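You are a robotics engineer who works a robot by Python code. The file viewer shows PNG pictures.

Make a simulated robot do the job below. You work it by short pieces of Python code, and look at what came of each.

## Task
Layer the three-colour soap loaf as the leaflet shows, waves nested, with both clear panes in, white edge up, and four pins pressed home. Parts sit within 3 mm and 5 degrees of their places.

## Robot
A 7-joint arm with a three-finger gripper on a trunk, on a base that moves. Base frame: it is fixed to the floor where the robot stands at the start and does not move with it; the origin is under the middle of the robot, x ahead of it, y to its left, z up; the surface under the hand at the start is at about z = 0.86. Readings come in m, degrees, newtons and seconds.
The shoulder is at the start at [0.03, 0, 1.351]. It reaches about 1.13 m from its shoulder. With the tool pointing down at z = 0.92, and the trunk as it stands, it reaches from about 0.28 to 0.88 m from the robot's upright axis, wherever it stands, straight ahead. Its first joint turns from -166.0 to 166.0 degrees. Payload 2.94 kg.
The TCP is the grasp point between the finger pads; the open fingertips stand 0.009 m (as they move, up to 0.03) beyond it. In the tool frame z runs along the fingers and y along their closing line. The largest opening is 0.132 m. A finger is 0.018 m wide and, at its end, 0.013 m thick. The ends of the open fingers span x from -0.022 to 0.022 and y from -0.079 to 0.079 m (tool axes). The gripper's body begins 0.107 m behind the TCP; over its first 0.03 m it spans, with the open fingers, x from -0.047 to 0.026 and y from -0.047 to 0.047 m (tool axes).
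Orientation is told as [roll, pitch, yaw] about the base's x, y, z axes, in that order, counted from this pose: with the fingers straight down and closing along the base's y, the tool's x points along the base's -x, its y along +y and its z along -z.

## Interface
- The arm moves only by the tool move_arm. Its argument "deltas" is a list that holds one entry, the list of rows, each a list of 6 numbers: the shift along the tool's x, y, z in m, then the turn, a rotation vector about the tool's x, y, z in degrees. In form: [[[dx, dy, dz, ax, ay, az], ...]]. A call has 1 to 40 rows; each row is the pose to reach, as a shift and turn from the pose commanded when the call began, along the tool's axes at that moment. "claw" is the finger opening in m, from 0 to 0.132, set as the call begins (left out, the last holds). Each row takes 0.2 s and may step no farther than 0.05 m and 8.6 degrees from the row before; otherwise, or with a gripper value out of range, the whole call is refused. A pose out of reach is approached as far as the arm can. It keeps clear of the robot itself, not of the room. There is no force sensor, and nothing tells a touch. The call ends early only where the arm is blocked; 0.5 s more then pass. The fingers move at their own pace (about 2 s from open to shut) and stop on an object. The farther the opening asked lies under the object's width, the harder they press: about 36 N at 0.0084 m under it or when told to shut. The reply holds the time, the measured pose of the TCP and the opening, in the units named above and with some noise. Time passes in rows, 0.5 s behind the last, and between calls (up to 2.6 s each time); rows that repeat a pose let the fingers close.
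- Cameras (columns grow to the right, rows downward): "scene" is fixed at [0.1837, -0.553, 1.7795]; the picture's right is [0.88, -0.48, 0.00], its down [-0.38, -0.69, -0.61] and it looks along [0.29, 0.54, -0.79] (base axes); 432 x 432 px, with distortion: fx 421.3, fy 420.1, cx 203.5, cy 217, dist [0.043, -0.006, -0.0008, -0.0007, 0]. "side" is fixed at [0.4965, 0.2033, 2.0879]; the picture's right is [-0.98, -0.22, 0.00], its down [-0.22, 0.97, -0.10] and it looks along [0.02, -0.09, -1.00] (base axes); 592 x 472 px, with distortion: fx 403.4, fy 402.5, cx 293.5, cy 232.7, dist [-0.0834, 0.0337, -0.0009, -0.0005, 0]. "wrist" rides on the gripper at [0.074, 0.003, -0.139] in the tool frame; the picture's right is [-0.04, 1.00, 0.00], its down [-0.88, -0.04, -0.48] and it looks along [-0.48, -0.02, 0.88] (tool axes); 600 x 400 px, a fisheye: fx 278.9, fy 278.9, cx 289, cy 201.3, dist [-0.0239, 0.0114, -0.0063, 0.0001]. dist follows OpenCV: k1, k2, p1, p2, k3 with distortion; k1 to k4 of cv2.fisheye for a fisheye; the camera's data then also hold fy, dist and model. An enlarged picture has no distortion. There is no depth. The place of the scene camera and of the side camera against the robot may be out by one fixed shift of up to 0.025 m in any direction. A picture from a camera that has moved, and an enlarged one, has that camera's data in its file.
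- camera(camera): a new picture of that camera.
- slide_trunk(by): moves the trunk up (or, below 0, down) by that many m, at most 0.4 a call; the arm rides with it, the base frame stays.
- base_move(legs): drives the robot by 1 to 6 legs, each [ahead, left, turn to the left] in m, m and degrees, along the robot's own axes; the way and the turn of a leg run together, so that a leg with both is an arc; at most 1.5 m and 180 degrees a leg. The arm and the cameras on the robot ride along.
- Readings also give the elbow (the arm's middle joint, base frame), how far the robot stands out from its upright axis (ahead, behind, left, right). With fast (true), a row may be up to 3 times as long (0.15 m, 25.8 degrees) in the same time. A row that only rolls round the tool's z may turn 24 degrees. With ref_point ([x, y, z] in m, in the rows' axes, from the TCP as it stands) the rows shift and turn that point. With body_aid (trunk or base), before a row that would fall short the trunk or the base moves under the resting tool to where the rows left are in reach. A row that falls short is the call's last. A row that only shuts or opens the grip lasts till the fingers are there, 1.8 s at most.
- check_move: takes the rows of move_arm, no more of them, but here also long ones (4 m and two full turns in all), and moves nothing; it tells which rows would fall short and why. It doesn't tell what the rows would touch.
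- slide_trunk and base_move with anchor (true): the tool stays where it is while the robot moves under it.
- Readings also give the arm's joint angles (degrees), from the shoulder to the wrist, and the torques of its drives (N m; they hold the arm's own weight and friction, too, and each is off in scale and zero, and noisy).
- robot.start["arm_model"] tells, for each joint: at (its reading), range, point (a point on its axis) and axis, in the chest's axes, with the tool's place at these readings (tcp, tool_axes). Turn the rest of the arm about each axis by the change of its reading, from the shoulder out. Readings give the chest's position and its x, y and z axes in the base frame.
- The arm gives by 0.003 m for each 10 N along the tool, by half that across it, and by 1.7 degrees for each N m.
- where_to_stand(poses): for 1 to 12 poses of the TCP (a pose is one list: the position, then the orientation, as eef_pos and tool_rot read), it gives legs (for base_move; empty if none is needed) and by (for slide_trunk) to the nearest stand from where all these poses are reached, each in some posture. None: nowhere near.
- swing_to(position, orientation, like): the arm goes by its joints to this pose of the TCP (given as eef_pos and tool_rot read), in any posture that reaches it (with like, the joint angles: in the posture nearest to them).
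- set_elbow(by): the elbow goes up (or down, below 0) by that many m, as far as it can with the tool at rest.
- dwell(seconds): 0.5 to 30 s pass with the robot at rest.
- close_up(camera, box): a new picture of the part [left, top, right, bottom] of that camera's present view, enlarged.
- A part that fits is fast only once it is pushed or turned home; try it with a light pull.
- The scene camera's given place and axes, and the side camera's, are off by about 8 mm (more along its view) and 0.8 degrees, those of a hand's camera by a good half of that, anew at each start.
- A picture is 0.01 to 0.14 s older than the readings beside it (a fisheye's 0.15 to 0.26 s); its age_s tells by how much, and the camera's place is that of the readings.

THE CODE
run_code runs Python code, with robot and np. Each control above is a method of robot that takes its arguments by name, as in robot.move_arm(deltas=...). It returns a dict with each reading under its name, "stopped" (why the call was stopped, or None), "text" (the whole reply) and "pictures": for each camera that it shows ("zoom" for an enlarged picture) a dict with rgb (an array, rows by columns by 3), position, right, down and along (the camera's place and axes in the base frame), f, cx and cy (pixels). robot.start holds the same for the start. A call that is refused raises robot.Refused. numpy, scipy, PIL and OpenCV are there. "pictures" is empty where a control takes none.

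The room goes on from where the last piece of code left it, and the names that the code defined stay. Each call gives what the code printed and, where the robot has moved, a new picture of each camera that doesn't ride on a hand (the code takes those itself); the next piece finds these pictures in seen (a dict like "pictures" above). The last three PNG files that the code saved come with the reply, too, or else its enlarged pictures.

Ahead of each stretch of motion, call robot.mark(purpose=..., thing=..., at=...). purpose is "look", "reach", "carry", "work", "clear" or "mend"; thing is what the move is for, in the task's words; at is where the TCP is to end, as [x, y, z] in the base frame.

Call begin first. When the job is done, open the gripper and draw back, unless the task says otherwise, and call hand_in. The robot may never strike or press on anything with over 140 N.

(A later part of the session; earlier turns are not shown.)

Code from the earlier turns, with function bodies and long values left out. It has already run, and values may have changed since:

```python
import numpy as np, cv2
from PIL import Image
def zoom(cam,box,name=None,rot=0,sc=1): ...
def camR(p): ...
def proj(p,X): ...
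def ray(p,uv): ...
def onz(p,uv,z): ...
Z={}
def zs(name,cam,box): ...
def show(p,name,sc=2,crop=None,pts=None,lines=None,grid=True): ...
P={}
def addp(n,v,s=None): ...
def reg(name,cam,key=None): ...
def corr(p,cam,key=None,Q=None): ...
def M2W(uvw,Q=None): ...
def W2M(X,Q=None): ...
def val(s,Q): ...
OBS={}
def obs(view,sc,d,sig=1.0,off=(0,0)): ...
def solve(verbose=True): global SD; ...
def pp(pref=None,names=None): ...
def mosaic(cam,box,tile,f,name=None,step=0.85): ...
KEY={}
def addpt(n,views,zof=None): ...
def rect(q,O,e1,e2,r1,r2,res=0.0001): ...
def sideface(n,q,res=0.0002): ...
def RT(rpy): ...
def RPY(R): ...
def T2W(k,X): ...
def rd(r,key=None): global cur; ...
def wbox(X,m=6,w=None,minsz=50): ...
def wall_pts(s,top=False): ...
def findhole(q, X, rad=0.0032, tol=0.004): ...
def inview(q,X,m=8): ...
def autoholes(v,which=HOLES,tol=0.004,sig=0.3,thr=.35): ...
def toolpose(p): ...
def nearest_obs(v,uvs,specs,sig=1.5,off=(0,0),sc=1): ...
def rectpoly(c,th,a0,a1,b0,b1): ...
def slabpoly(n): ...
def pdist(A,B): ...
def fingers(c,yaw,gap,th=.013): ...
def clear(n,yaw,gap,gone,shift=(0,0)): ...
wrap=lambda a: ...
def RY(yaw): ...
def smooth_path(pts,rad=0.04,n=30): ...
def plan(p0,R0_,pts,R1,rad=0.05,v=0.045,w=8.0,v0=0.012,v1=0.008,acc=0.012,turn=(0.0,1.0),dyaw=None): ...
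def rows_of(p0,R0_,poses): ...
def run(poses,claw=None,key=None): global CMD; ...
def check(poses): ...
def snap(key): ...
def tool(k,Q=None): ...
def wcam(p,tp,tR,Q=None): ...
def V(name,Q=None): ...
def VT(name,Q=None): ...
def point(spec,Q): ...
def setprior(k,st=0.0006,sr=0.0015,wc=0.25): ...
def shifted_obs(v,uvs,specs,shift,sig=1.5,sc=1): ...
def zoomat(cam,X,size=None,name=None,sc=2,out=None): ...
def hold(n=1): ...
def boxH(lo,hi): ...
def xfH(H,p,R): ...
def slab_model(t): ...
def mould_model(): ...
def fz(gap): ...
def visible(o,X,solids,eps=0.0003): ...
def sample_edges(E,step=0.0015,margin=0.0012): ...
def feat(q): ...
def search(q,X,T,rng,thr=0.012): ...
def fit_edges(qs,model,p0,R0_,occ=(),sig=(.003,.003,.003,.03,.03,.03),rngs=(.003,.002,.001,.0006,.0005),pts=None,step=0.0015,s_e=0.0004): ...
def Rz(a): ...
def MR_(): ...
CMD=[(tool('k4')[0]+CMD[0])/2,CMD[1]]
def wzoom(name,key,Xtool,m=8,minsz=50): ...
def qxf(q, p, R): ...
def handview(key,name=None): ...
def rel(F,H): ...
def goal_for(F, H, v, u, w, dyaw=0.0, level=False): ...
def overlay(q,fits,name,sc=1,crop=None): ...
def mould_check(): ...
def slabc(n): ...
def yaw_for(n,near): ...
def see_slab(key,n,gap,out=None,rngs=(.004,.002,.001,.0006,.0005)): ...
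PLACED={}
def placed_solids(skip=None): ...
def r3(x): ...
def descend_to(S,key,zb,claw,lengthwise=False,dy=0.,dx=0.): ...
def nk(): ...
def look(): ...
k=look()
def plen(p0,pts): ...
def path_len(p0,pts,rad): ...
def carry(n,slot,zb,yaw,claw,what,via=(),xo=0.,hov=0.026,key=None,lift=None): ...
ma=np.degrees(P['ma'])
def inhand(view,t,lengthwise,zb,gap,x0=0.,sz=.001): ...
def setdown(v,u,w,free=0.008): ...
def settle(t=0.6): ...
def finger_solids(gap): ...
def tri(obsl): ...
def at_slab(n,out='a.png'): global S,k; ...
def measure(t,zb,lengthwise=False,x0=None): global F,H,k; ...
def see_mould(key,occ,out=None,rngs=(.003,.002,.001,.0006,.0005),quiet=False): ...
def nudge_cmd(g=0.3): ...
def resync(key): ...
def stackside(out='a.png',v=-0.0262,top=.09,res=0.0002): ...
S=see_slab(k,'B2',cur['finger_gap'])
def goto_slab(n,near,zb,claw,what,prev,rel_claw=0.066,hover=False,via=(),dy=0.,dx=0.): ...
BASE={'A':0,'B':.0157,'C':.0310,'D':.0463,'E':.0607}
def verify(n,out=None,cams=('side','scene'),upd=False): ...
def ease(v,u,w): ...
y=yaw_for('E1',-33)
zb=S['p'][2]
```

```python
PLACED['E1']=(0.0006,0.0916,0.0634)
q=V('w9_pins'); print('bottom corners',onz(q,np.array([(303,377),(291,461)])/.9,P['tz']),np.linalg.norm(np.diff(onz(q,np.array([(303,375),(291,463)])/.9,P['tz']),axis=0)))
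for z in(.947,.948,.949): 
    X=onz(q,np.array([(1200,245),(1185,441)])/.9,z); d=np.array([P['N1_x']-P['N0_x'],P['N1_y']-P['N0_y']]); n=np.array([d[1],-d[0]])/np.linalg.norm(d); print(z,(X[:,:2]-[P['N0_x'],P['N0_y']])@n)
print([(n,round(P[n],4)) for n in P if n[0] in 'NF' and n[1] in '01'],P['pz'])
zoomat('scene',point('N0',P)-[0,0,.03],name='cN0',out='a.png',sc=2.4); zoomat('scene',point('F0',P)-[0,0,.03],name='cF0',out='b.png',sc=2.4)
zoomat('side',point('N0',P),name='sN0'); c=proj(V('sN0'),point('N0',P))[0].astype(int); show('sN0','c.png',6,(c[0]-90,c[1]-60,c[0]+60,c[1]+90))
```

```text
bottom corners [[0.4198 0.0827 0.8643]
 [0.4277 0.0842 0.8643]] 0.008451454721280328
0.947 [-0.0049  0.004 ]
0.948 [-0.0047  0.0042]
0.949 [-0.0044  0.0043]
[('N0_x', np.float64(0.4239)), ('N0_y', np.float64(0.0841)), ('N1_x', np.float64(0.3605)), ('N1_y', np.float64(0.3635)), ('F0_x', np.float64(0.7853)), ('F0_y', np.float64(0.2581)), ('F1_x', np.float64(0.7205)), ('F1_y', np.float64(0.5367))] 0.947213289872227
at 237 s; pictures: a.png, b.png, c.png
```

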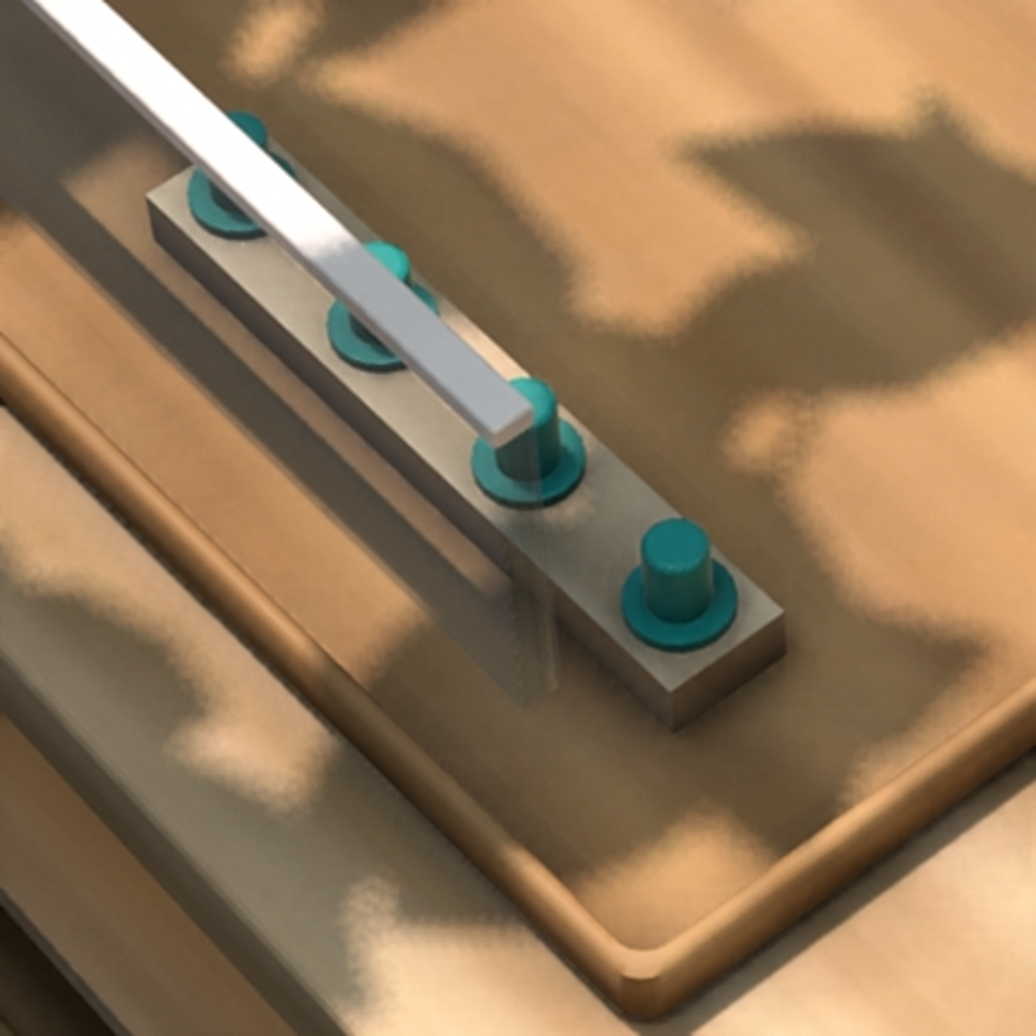

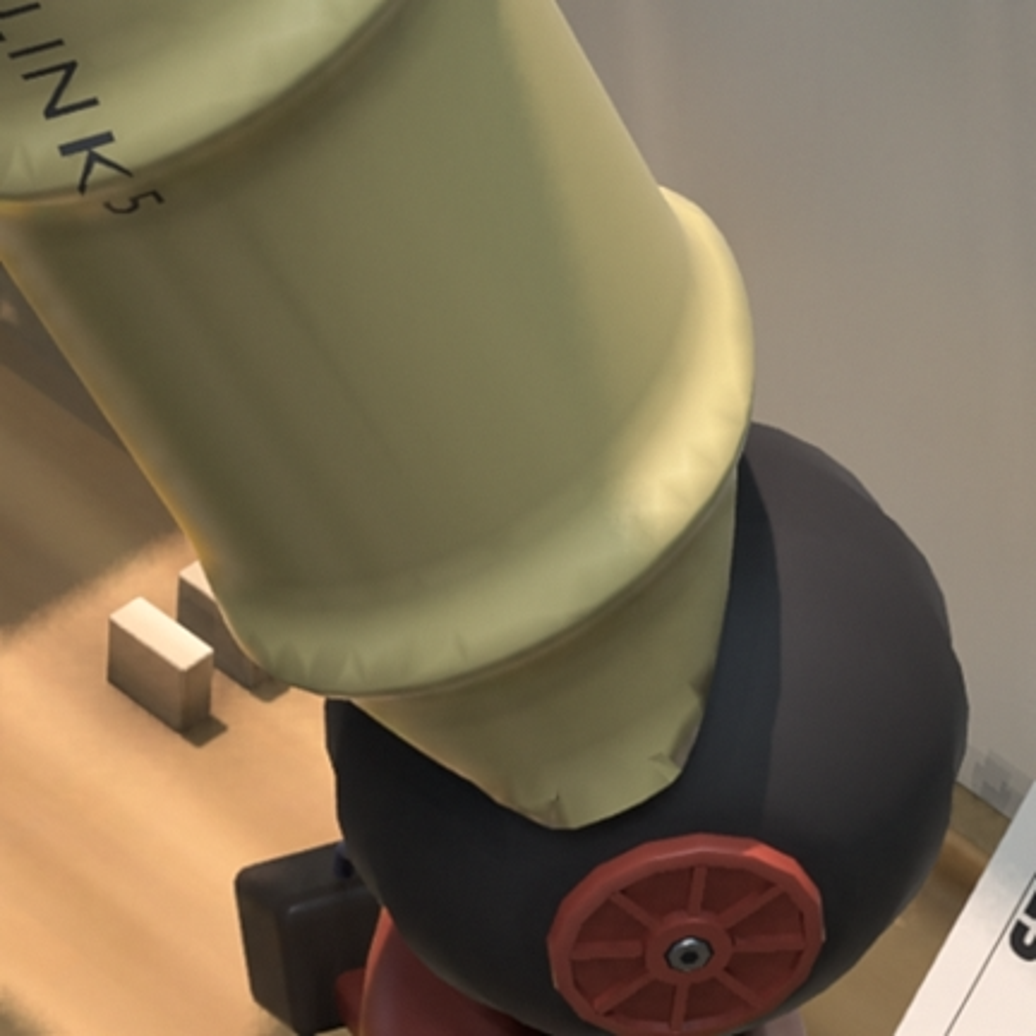

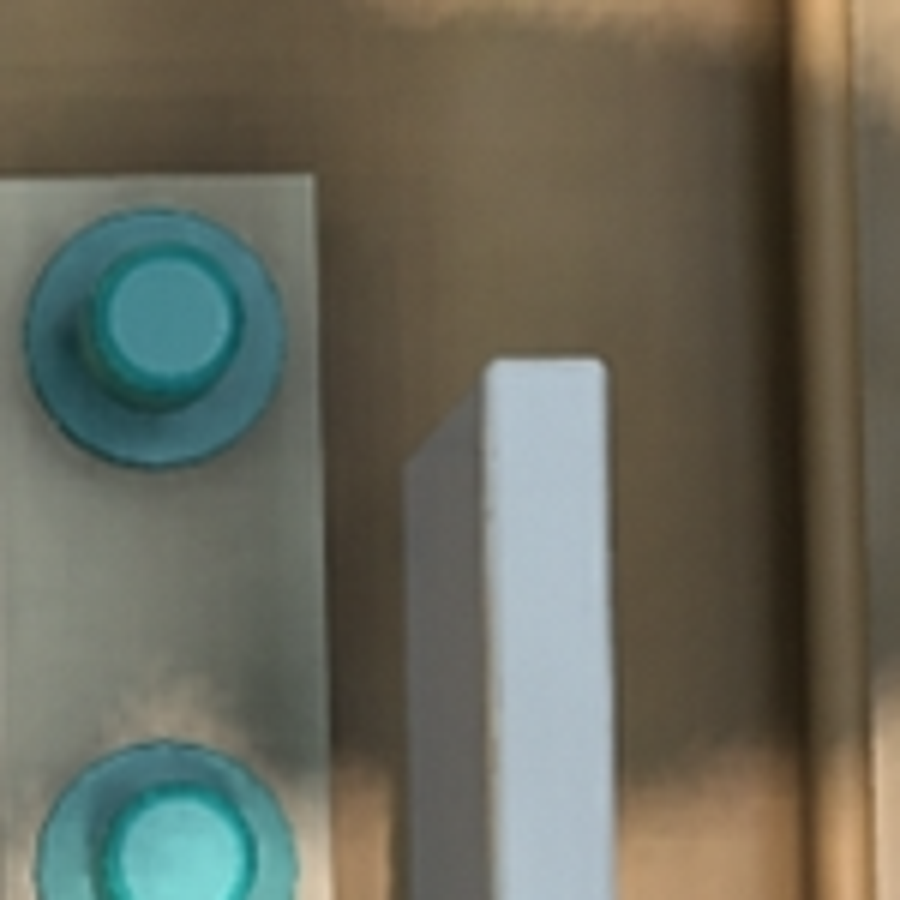

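```python
PD=dict(L=.2864,T=.0094,h=.0835,c=.0035)
def pane_model(bottom=False,**o):
    d={**PD,**o}; L,T,c,h=d['L']/2,d['T']/2,d['c'],d['h']; b=.0002; E=[]
    for z,m in((-b,b),(-c,0)):
        C=[[-L+m,-T+m,z],[L-m,-T+m,z],[L-m,T-m,z],[-L+m,T-m,z]]
        E+=[(C[i],C[(i+1)%4]) for i in range(4)]
    if bottom:
        C=[[-L,-T,-h],[L,-T,-h],[L,T,-h],[-L,T,-h]]; E+=[(C[i],C[(i+1)%4]) for i in range(4)]+[(x,[x[0],x[1],-c]) for x in C]
    return np.array(E),[boxH([-L,-T,-c],[L,T,0])]
def pane_init(a):
    p0=np.array([P[a+'0_x'],P[a+'0_y'],P['pz']]);p1=np.array([P[a+'1_x'],P[a+'1_y'],P['pz']]); d=p1-p0
    return (p0+p1)/2,Rz(np.degrees(np.arctan2(d[1],d[0])))
PN={}
for a,views in(('N',['s_tray','c_tray','w1_tray']),('F',['s_tray','c_tray'])):
    qs=[V(v) for v in views]
    for T,L,c in((.009,.2864,.0035),(.0094,.2864,.0035),(.0098,.2864,.0035),(.0094,.2870,.0035),(.0094,.2858,.0035),(.0094,.2864,.0025),(.0094,.2864,.0045)):
        f=fit_edges(qs,pane_model(T=T,L=L,c=c),*pane_init(a),sig=(.002,.002,.002,.001,.002,.01),rngs=(.0015,.001,.0006),step=.001)
        ends=np.concatenate([(((proj(q,f['p']+f['XL'][v]@f['R'].T)-u)*n).sum(1)*m)[np.abs(f['XL'][v][:,1])<.004] for q,v,u,n,m in f['D']])
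        print(a,T,L,c,f['p'],'yaw %.2f'%np.degrees(np.arctan2(f['R'][1,0],f['R'][0,0])),'inl %.2f med %.3f'%(f['inl'],f['med']*1000),'ends %.3f'%(np.abs(ends).mean()*1000))
        if (T,L,c)==(.0094,.2864,.0035): PN[a]=f
```

```text
N 0.009 0.2864 0.0035 [0.3925 0.2224 0.9497] yaw 102.79 inl 0.53 med 0.220 ends 0.410
N 0.0094 0.2864 0.0035 [0.3922 0.2236 0.9468] yaw 102.80 inl 0.53 med 0.223 ends 0.335
N 0.0098 0.2864 0.0035 [0.3924 0.2235 0.947 ] yaw 102.79 inl 0.75 med 0.117 ends 0.324
N 0.0094 0.287 0.0035 [0.3922 0.2236 0.9468] yaw 102.79 inl 0.53 med 0.221 ends 0.276
N 0.0094 0.2858 0.0035 [0.3923 0.2232 0.9468] yaw 102.80 inl 0.53 med 0.220 ends 0.430
N 0.0094 0.2864 0.0025 [0.3925 0.223  0.9482] yaw 102.81 inl 0.54 med 0.224 ends 0.321
N 0.0094 0.2864 0.0045 [0.3923 0.2237 0.9468] yaw 102.80 inl 0.59 med 0.205 ends 0.225
F 0.009 0.2864 0.0035 [0.7534 0.3972 0.9467] yaw 103.09 inl 0.37 med 0.664 ends 0.424
F 0.0094 0.2864 0.0035 [0.7543 0.3973 0.9459] yaw 103.21 inl 0.41 med 0.448 ends 0.504
F 0.0098 0.2864 0.0035 [0.7539 0.3973 0.9467] yaw 103.16 inl 0.55 med 0.205 ends 0.487
F 0.0094 0.287 0.0035 [0.7541 0.3983 0.9459] yaw 103.21 inl 0.41 med 0.443 ends 0.705
F 0.0094 0.2858 0.0035 [0.7544 0.397  0.9459] yaw 103.21 inl 0.41 med 0.432 ends 0.300
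F 0.0094 0.2864 0.0025 [0.7538 0.3972 0.9466] yaw 103.37 inl 0.37 med 0.489 ends 0.519
F 0.0094 0.2864 0.0045 [0.7539 0.399  0.9461] yaw 103.21 inl 0.56 med 0.173 ends 0.433
at 237 s; pictures: none, as the robot has not moved
```

```python
PD['T']=.0097
pc,pR=pane_init('N'); pyaw=np.degrees(np.arctan2(pR[1,0],pR[0,0]))-180
robot.mark(purpose='clear',thing='green top slab',at=r3(CMD[0]+[0,0,.05]))
run(hold(1),claw=0.062); nudge_cmd(.4)
c=pc+[0,0,.0205]; robot.mark(purpose='reach',thing='clear pane',at=r3(c))
p0=CMD[0]; pts=[[p0[0],p0[1],1.035],[c[0],c[1],1.03],c+[0,0,.025]]; rad=[0,.035,.035,0]; L=path_len(p0,pts,rad)
ps=plan(*CMD,pts,RY(pyaw),rad=rad,v0=.006,v1=.005,acc=.010,turn=(.04/L,.9)); check(ps)
run(ps); settle(.5); k=look(); show(Z[k],'a.png',2)
verify('E1','b.png',upd=True);
```

```text
t 237.5 pos [0.5519, -0.0831, 0.979] rot [0.3, 0.0, -94.4] gap 0.0627 stop None j [24.8, 31.0, 35.0, 86.0, 0.4, 27.4, 69.0]
   rows 1 reading-cmd mm [ 0.4  0.5 -0.1] deg [-0.02 -0.3  -0.11]
every row is in reach
t 241.2 pos [0.3895, 0.2236, 0.9908] rot [-0.2, 0.0, -77.3] gap 0.0627 stop None j [-10.2, 10.6, 46.4, 113.2, 0.4, 9.7, 86.8]
   rows 13 reading-cmd mm [-2.7 -0.2 -1.9] deg [-0.04  0.2  -0.08]
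t 241.7 pos [0.3896, 0.2238, 0.9908] rot [-0.2, 0.0, -77.1] gap 0.0627 stop None j [-10.2, 10.6, 46.4, 113.2, 0.2, 9.7, 87.0]
   cam-cmd mm [-1.1 -2.5 -0.1] deg [-0.09  0.13  0.09] age 0.207
E1 placed at v 0.41 u 91.68 w 63.86 yaw -0.11 tilt [-0.01 -0.18] n 332 inl 0.83
at 242 s; pictures: scene, side, a.png, b.png
```

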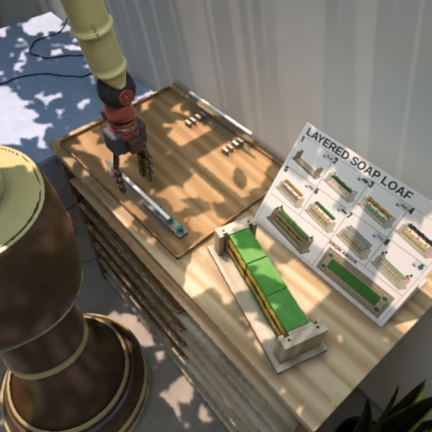

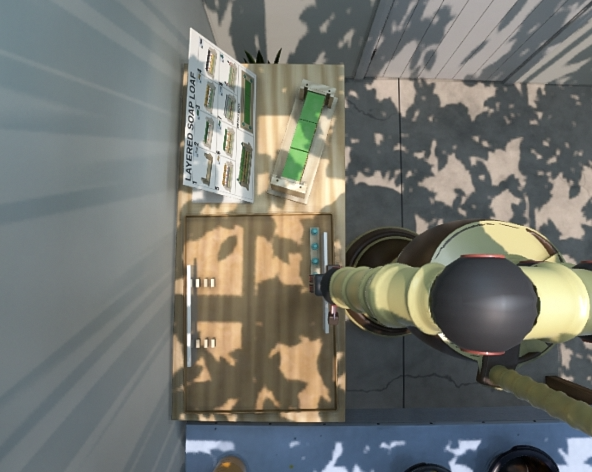

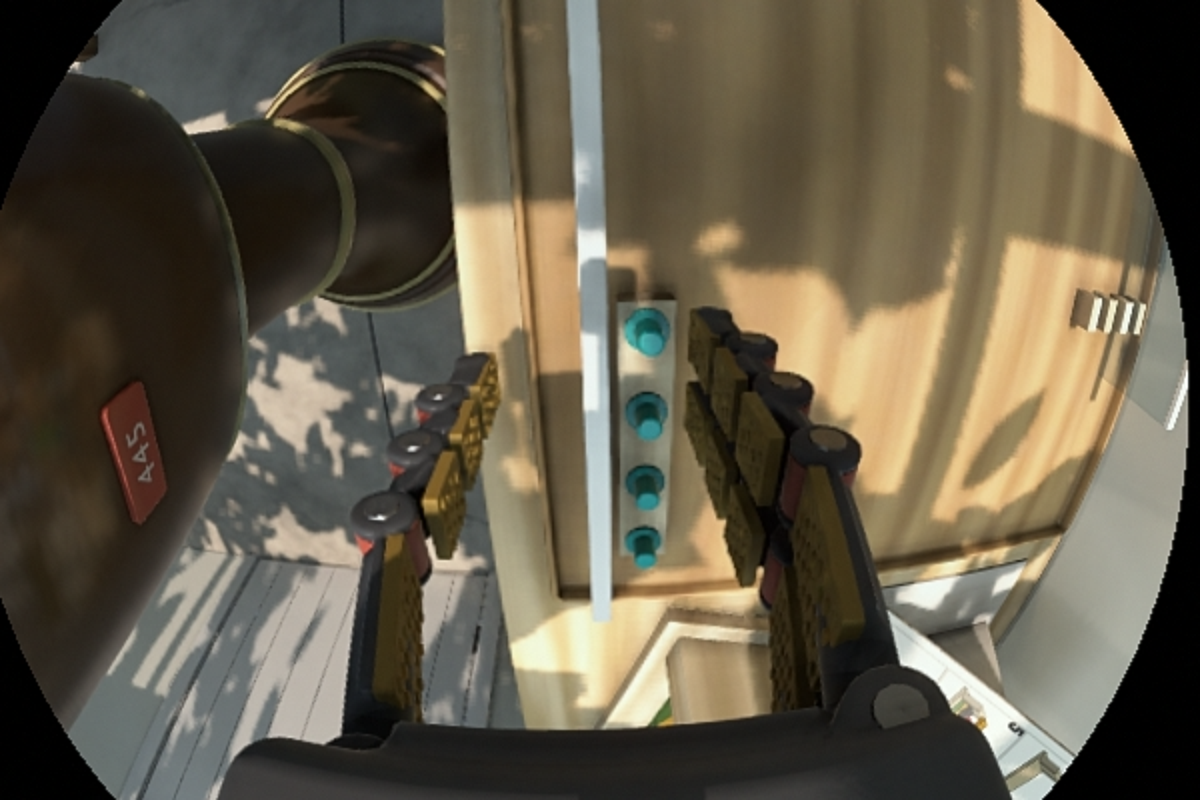

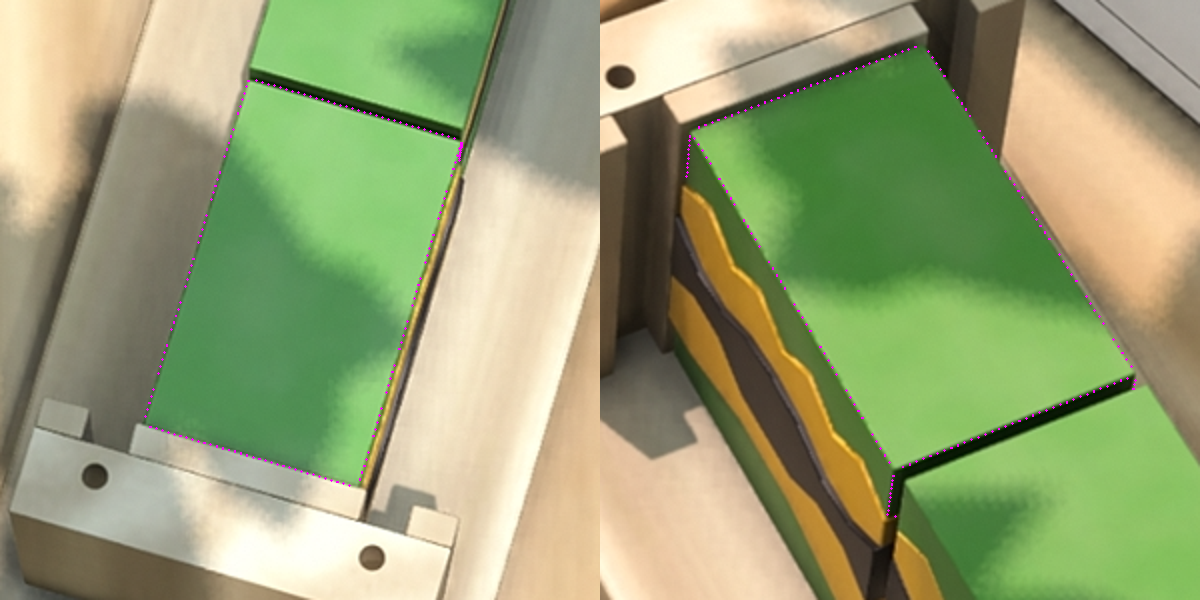

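```python
def pane_views(key):
    out=[]
    for i,b in enumerate(([245,5,345,105],[245,100,345,200],[250,190,350,290],[265,265,345,345])):
        nm=f'{key}_p{i}'; zs(nm,'wrist',b); reg(nm,'wrist',key); out.append(VT(nm))
    return out
def see_pane(key,pc,pR,gap,out='a.png',sig=(.002,.003,.0002,.0005,.0005,.01),p0=None,R=None,rngs=(.003,.0015,.0008,.0005)):
    tp,tR=tool(key); qs=pane_views(key)
    if p0 is None: p0=tR.T@(pc-tp); R=tR.T@pR
    E,Sd=pane_model(); f=fit_edges(qs,(E[:4],Sd),p0,R,finger_solids(gap),sig=sig,rngs=rngs,step=.001,s_e=.001); f['qs']=qs
    e=f['R'][:,0]*np.sign(f['R'][0,0]); print('pane in tool',np.round(f['p']*1000,2),'d',np.round(f['x'][:3]*1000,2),'yaw %.2f pitch %.2f'%(np.degrees(np.arctan2(e[1],e[0])),np.degrees(e[2])),'n',f['n'],'inl %.2f'%f['inl'])
    ims=[overlay(q,[(f,q)],None,.9) for q in qs]; Image.fromarray(np.vstack([np.hstack(ims[:2]),np.hstack(ims[2:])])).save(out); return f
S=see_pane(k,pc,pR,cur['finger_gap'])
kpin=k; mosaic('wrist',[296,140,356,295],(60,60),1600,'wp_pins'); reg('wp_pins','wrist',k); show('wp_pins','b.png',1.2)
```

```text
pane in tool [ 0.68  1.36 44.36] d [-0.    0.91  0.03] yaw 0.12 pitch -0.03 n 600 inl 0.52
at 242 s; pictures: a.png, b.png
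```

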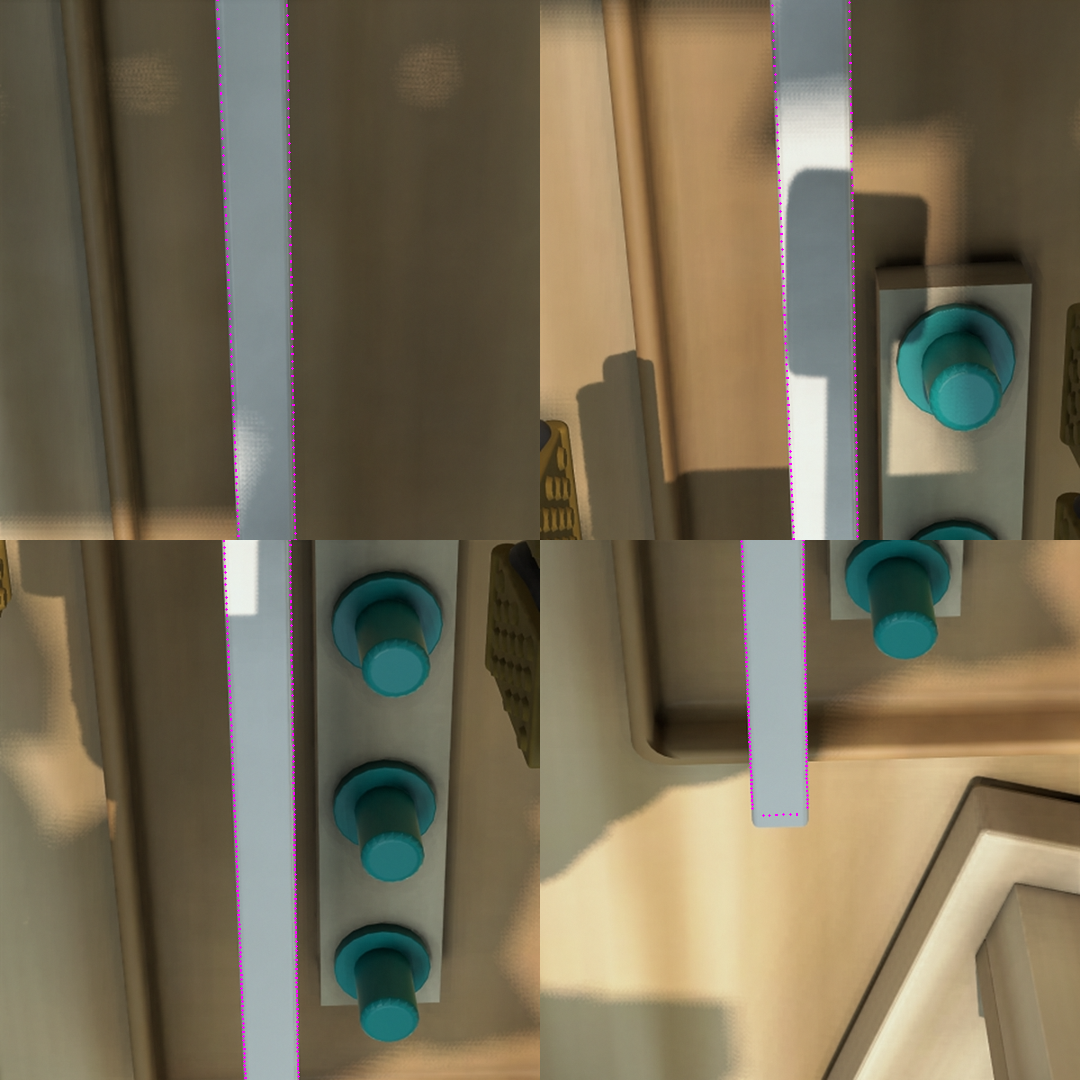

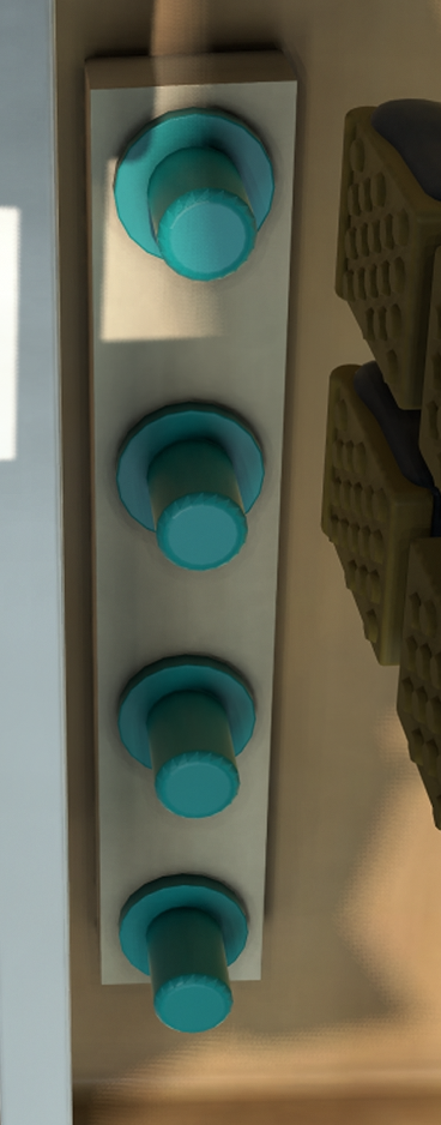

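```python
c0=proj(V('sN0'),point('N0',P))[0].astype(int)
us=(np.array([546,358.5])+.5)/6-.5+[c0[0]-90,c0[1]-60]
print(tri([(V('sN0'),us),(V(k+'_p3'),(266.7,318.5))]))
print('scene top end',tri([(V('sN0'),us),(V('cN0'),(np.array([511.5,424])+.5)/2.4-.5)]))
print('scene bottom',onz(V('cN0'),(np.array([[523,708],[558,690]])+.5)/2.4-.5,P['tz']))
print(tri([(V('sN0'),us),(V('w1_tray'),(258,703))]))
for n,u in(('K4',(206,240)),('K3',(201.5,536)),('K2',(197,790)),('K1',(192.5,1008))):
    u=(np.array(u)+.5)/1.2-.5; print(n,point(n,P),tri([(V('wp_pins'),u),(V('s_tray'),OBS['s_tray'][n][0])]))
show('cN0','a.png',10,(185,155,245,205))
```

```text
(array([0.4236, 0.0835, 0.9487]), [array([ 1.2, -0.1]), array([ 3.8, -0.6])])
scene top end (array([0.4237, 0.0836, 0.9467]), [array([0.6, 0.4]), array([ 0.8, -0.1])])
scene bottom [[0.4189 0.0825 0.8643]
 [0.4265 0.0831 0.8643]]
(array([0.4239, 0.0837, 0.948 ]), [array([0.4, 0.2]), array([-0.4,  0.9])])
K4 [0.4212 0.2124 0.8956] (array([0.4208, 0.212 , 0.8974]), [array([ 3.8, -1.7]), array([ 1.2, -0.5])])
K3 [0.4313 0.1686 0.8956] (array([0.431 , 0.1684, 0.8977]), [array([ 3.1, -1. ]), array([ 1.1, -0.3])])
K2 [0.4416 0.1251 0.8956] (array([0.4412, 0.125 , 0.8982]), [array([ 3.7, -1. ]), array([ 1.3, -0.4])])
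K1 [0.452  0.0818 0.8956] (array([0.4512, 0.082 , 0.8987]), [array([ 4.4, -1. ]), array([ 1.7, -0.4])])
at 242 s; pictures: a.png
```

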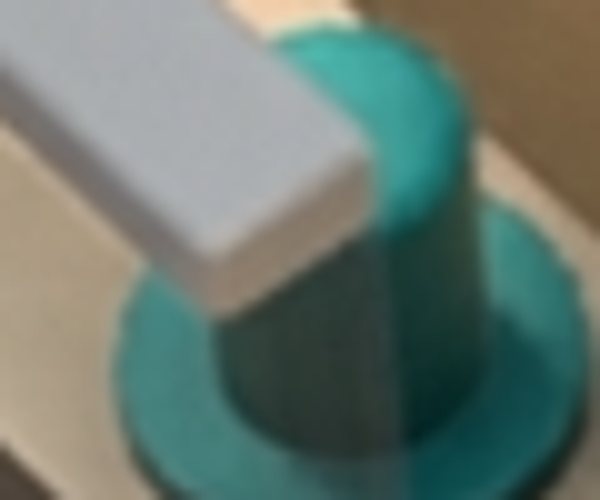

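```python
nudge_cmd(.5)
def rel_goal(dp,dyaw=0.):
    return CMD[0]+CMD[1]@np.array(dp),CMD[1]@Rz(dyaw)
g,Rg=rel_goal([0,0.0011,0.0436-0.0197],0.1)
ps=plan(*CMD,[g+[0,0,.016],g],Rg,rad=.004,v=.007,v0=.004,v1=.002,acc=.002,turn=(0,.4))
run(ps,claw=0.022); settle(.5); k=look()
S=see_pane(k,pc+[0,0,.0005],pR,cur['finger_gap'])
g_=cur['finger_gap']/2; tips=np.array([[x,g_,fz(2*g_)+.0005] for x in(.022,.004,-.004,-.022)]+[[x,-g_,fz(2*g_)+.0005] for x in(.009,-.009)])
q=wzoom('tmp',k,tips,12); show(q,'b.png',1.6,pts=proj(q,tips))
q=zoomat('scene',pc); tp,tR=tool(k); show(q,'c.png',5,(130,100,330,300),pts=proj(q,tp+tips@tR.T))
```

```text
t 243.0 pos [0.3928, 0.2224, 0.9678] rot [-0.3, -0.1, -77.0] gap 0.0224 stop None j [-10.3, 13.7, 47.9, 110.9, -0.1, 7.5, 87.4]
   rows 5 reading-cmd mm [ 0.9 -1.6 -0.1] deg [-0.14  0.17  0.26]
t 243.5 pos [0.3928, 0.2224, 0.9681] rot [-0.2, 0.0, -77.0] gap 0.0224 stop None j [-10.3, 13.7, 47.9, 111.0, -0.1, 7.5, 87.3]
   cam-cmd mm [ 1.4 -0.9 -0.4] deg [-0.    0.13  0.06] age 0.225
pane in tool [ 1.26 -0.33 20.09] d [-0.   -0.19  0.02] yaw 0.11 pitch 0.01 n 577 inl 0.62
at 244 s; pictures: scene, side, a.png, b.png, c.png
```

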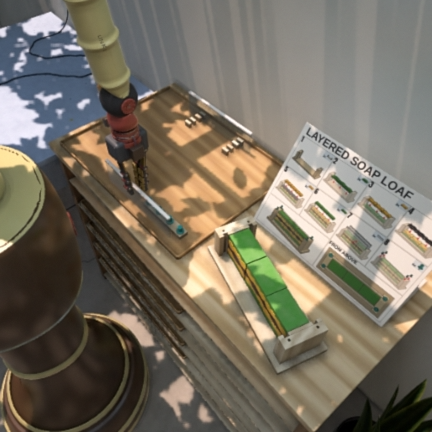

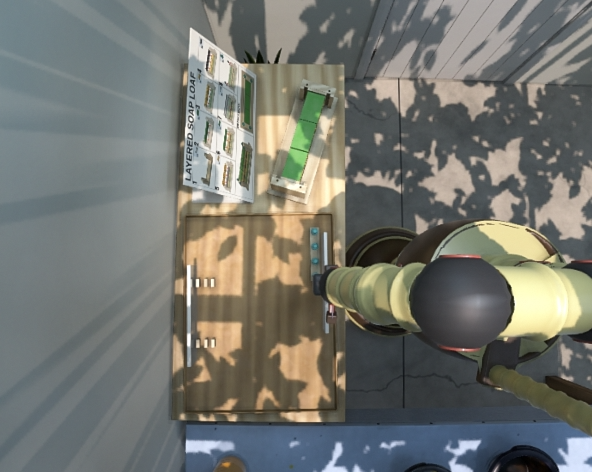

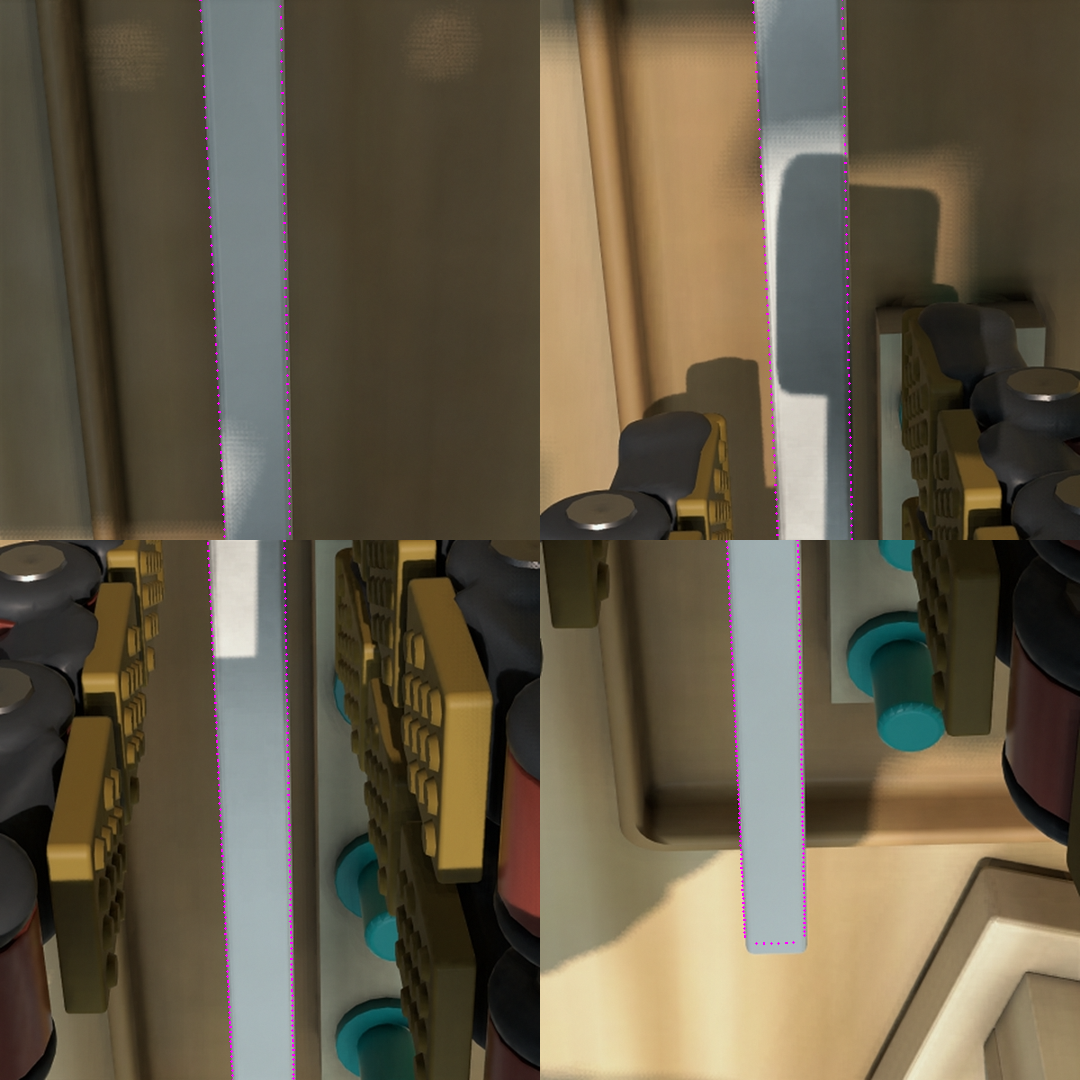

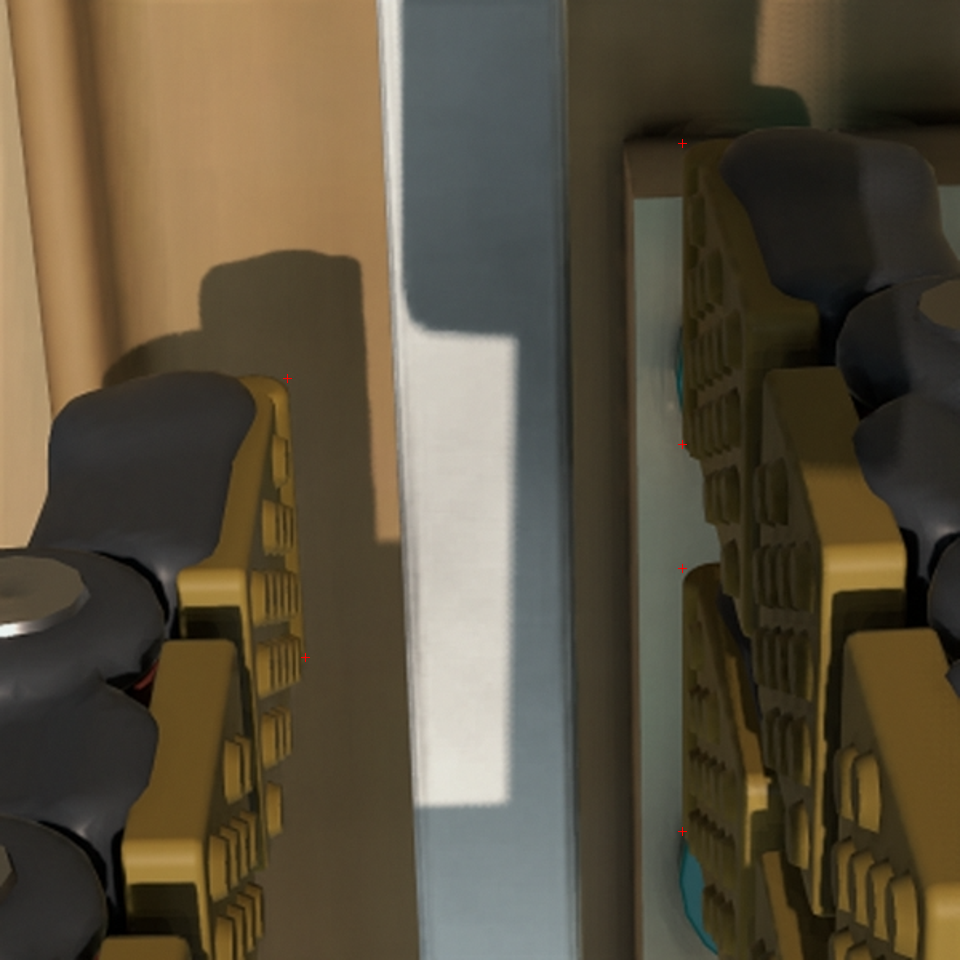

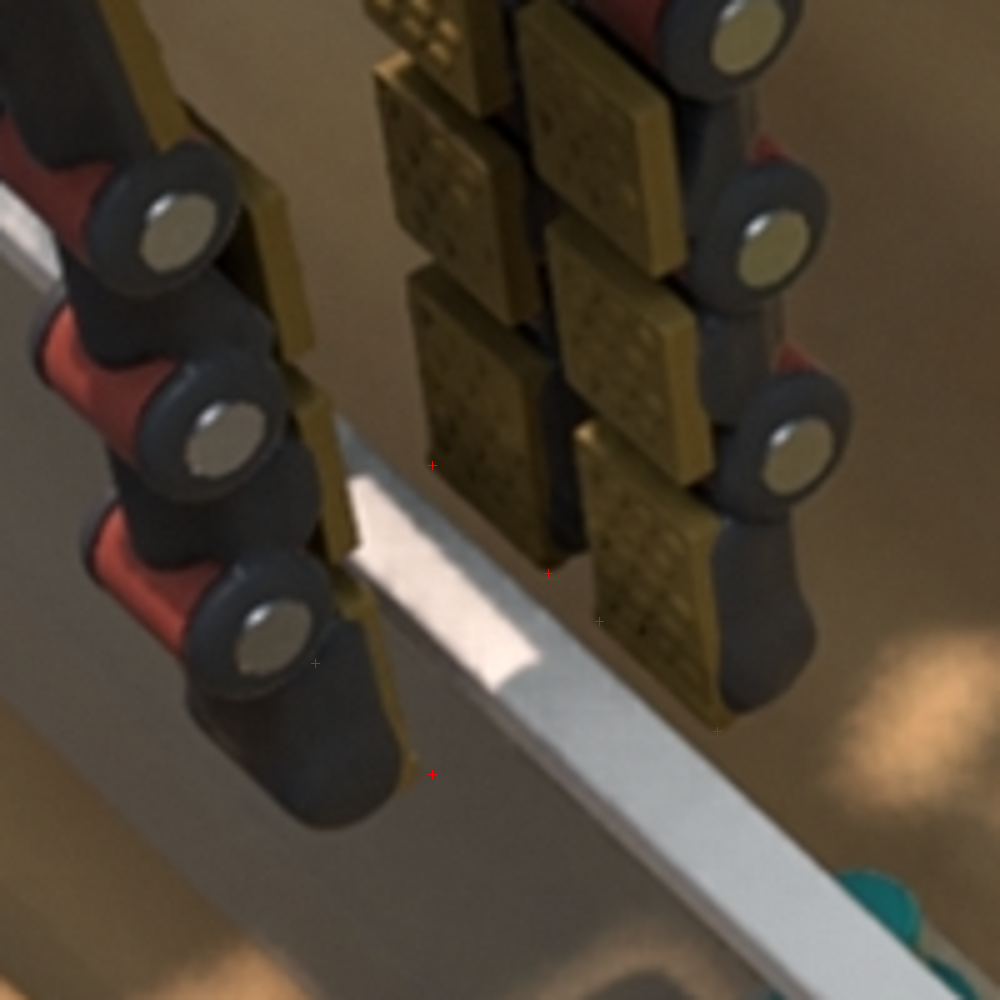

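```python
import inspect
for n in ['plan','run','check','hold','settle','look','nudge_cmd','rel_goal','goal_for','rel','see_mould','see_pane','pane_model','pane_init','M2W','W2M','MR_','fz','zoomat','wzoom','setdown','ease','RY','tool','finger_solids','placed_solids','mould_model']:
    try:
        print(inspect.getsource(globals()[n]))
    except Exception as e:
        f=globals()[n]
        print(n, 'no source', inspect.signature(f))
print(cur['text'])
print(CMD)
print(S if not isinstance(S,dict) else {a:b for a,b in S.items() if np.size(b)<20})
print(pc,pR,PD)
```

```text
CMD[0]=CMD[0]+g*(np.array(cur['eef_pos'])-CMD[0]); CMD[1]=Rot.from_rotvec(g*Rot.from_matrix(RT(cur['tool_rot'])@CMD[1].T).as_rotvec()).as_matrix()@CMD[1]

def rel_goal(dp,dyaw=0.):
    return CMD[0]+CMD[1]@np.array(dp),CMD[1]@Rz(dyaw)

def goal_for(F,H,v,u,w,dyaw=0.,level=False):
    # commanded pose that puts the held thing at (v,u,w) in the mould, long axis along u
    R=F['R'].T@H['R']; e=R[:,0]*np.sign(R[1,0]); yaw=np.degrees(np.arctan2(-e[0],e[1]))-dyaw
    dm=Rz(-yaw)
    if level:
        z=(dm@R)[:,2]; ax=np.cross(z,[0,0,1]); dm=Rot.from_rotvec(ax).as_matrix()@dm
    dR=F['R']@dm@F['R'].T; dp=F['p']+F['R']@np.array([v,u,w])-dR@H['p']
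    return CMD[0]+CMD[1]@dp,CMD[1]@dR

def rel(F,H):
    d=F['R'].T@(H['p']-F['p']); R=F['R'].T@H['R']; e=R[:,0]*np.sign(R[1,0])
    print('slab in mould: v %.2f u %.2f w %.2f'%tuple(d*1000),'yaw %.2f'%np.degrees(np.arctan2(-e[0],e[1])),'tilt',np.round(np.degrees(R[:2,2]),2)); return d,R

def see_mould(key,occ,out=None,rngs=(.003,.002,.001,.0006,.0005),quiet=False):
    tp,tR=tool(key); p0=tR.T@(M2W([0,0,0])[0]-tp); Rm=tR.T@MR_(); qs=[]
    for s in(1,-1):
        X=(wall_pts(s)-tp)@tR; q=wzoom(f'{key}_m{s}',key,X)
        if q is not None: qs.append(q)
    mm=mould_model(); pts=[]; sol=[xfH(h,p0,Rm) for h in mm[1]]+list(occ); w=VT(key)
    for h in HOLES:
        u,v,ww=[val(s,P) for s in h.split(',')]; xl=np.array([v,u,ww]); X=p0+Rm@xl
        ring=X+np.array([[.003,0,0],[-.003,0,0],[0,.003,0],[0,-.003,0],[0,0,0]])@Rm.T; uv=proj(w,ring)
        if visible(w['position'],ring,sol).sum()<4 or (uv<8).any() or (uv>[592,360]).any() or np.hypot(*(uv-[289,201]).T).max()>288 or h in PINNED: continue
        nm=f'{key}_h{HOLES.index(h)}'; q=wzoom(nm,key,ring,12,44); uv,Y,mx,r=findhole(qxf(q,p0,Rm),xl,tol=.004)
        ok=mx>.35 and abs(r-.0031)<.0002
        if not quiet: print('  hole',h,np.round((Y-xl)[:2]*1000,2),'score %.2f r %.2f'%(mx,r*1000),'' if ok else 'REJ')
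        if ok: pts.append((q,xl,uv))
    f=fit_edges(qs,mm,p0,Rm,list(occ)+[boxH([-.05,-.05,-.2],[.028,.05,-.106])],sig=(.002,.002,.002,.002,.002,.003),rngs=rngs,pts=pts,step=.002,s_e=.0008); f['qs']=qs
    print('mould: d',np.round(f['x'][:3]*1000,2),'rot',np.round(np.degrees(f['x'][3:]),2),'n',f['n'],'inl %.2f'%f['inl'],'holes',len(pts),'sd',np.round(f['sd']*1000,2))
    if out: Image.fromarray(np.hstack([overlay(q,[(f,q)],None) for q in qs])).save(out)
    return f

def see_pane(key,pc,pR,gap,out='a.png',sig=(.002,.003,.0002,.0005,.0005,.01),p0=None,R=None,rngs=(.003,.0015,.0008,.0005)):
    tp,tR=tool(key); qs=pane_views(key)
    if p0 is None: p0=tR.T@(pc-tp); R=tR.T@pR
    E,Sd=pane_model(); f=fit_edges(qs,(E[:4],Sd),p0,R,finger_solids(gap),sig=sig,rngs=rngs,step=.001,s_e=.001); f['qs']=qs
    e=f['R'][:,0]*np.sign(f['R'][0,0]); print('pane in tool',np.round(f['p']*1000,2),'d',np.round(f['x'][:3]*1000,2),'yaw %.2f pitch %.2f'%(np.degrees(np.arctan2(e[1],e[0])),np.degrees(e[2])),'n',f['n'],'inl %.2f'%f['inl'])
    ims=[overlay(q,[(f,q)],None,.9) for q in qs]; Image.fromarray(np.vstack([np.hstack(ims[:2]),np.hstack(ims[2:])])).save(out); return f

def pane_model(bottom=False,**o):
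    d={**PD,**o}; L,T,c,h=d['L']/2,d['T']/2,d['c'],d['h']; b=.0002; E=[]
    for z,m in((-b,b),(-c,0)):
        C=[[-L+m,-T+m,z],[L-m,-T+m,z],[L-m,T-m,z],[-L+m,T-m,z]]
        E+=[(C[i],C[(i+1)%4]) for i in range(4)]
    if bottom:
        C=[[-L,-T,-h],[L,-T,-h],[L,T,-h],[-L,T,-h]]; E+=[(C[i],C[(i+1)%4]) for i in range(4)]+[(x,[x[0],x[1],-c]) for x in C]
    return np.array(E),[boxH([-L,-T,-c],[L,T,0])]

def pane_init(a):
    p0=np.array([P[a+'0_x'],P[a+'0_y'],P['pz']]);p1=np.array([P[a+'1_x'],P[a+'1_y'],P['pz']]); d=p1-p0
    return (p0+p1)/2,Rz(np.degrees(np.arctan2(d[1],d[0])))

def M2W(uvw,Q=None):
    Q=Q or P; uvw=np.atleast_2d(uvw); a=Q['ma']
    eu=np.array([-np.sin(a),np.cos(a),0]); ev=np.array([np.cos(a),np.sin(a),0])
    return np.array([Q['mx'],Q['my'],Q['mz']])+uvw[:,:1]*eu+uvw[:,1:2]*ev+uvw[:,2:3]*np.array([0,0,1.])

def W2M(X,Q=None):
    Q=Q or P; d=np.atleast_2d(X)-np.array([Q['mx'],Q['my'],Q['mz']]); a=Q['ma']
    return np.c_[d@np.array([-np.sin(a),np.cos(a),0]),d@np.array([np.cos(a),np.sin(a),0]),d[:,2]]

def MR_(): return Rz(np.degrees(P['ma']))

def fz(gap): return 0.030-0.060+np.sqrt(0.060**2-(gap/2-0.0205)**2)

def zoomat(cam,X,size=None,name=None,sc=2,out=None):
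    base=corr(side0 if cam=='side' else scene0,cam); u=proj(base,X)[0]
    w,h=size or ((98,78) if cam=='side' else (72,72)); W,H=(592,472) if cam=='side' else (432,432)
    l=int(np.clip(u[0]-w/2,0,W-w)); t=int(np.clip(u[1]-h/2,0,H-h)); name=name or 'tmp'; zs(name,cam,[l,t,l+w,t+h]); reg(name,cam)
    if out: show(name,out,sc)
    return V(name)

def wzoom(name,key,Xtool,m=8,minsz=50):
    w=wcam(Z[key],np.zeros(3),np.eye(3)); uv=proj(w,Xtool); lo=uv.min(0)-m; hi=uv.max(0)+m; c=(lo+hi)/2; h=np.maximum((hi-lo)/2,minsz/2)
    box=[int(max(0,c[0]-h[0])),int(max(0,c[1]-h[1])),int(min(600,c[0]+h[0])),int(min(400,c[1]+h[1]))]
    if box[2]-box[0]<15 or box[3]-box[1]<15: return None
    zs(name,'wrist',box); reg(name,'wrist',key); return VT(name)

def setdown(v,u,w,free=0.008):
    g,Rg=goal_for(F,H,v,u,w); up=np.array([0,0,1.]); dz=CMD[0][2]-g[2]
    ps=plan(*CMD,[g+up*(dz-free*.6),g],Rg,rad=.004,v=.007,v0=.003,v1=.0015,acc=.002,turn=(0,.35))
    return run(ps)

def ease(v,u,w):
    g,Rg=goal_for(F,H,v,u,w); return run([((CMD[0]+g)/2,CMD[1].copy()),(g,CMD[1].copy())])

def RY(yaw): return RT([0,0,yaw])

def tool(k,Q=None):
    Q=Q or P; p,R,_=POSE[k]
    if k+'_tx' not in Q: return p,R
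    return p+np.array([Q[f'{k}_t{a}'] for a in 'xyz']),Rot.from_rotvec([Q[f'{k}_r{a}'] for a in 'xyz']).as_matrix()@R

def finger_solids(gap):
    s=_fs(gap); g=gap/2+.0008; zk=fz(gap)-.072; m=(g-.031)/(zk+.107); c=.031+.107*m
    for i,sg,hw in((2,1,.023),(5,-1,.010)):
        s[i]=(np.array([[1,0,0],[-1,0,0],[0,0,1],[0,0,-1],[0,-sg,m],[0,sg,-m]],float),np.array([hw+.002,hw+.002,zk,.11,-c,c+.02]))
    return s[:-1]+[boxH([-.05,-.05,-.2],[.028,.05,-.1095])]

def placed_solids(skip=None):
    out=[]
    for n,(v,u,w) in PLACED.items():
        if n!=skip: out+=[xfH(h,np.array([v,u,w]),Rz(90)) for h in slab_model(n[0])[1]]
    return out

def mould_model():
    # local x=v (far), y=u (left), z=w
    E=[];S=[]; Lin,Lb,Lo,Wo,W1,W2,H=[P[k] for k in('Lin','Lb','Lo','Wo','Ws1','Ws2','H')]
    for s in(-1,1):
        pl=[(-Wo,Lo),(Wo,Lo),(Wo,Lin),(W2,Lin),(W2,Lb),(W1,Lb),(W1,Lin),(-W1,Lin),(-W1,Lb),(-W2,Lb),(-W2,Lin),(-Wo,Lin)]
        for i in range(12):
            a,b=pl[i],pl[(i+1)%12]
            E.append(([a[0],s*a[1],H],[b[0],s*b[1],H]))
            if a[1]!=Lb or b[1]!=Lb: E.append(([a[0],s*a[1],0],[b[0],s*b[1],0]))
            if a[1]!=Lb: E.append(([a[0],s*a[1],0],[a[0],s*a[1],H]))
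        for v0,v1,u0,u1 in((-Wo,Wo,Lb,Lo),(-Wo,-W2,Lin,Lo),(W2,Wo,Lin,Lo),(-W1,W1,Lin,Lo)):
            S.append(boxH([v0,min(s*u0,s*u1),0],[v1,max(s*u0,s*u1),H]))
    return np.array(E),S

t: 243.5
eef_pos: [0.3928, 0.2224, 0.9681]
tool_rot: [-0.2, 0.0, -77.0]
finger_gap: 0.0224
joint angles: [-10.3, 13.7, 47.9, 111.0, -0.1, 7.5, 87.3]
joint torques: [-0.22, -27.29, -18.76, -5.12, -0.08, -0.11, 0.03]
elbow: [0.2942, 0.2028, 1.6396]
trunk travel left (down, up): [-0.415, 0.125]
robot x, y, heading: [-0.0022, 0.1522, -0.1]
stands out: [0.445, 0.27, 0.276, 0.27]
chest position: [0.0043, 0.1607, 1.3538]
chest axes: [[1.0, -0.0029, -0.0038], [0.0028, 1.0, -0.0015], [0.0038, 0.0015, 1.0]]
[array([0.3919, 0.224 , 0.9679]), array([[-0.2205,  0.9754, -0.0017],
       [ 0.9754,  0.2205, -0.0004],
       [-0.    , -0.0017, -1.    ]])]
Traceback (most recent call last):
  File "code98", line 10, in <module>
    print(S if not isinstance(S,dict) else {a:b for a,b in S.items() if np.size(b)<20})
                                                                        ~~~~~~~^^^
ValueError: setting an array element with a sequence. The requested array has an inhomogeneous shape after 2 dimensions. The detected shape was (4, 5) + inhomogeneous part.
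at 244 s; pictures: none, as the robot has not moved
```

```python
r=robot.camera(camera='wrist'); Image.fromarray(r['pictures']['wrist']['rgb']).resize((1200,800),Image.LANCZOS).save('a.png')
r=robot.camera(camera='scene'); Image.fromarray(r['pictures']['scene']['rgb']).resize((1080,1080),Image.LANCZOS).save('b.png')
r=robot.camera(camera='side'); Image.fromarray(r['pictures']['side']['rgb']).resize((1184,944),Image.LANCZOS).save('c.png')
```

```text
at 244 s; pictures: a.png, b.png, c.png
```

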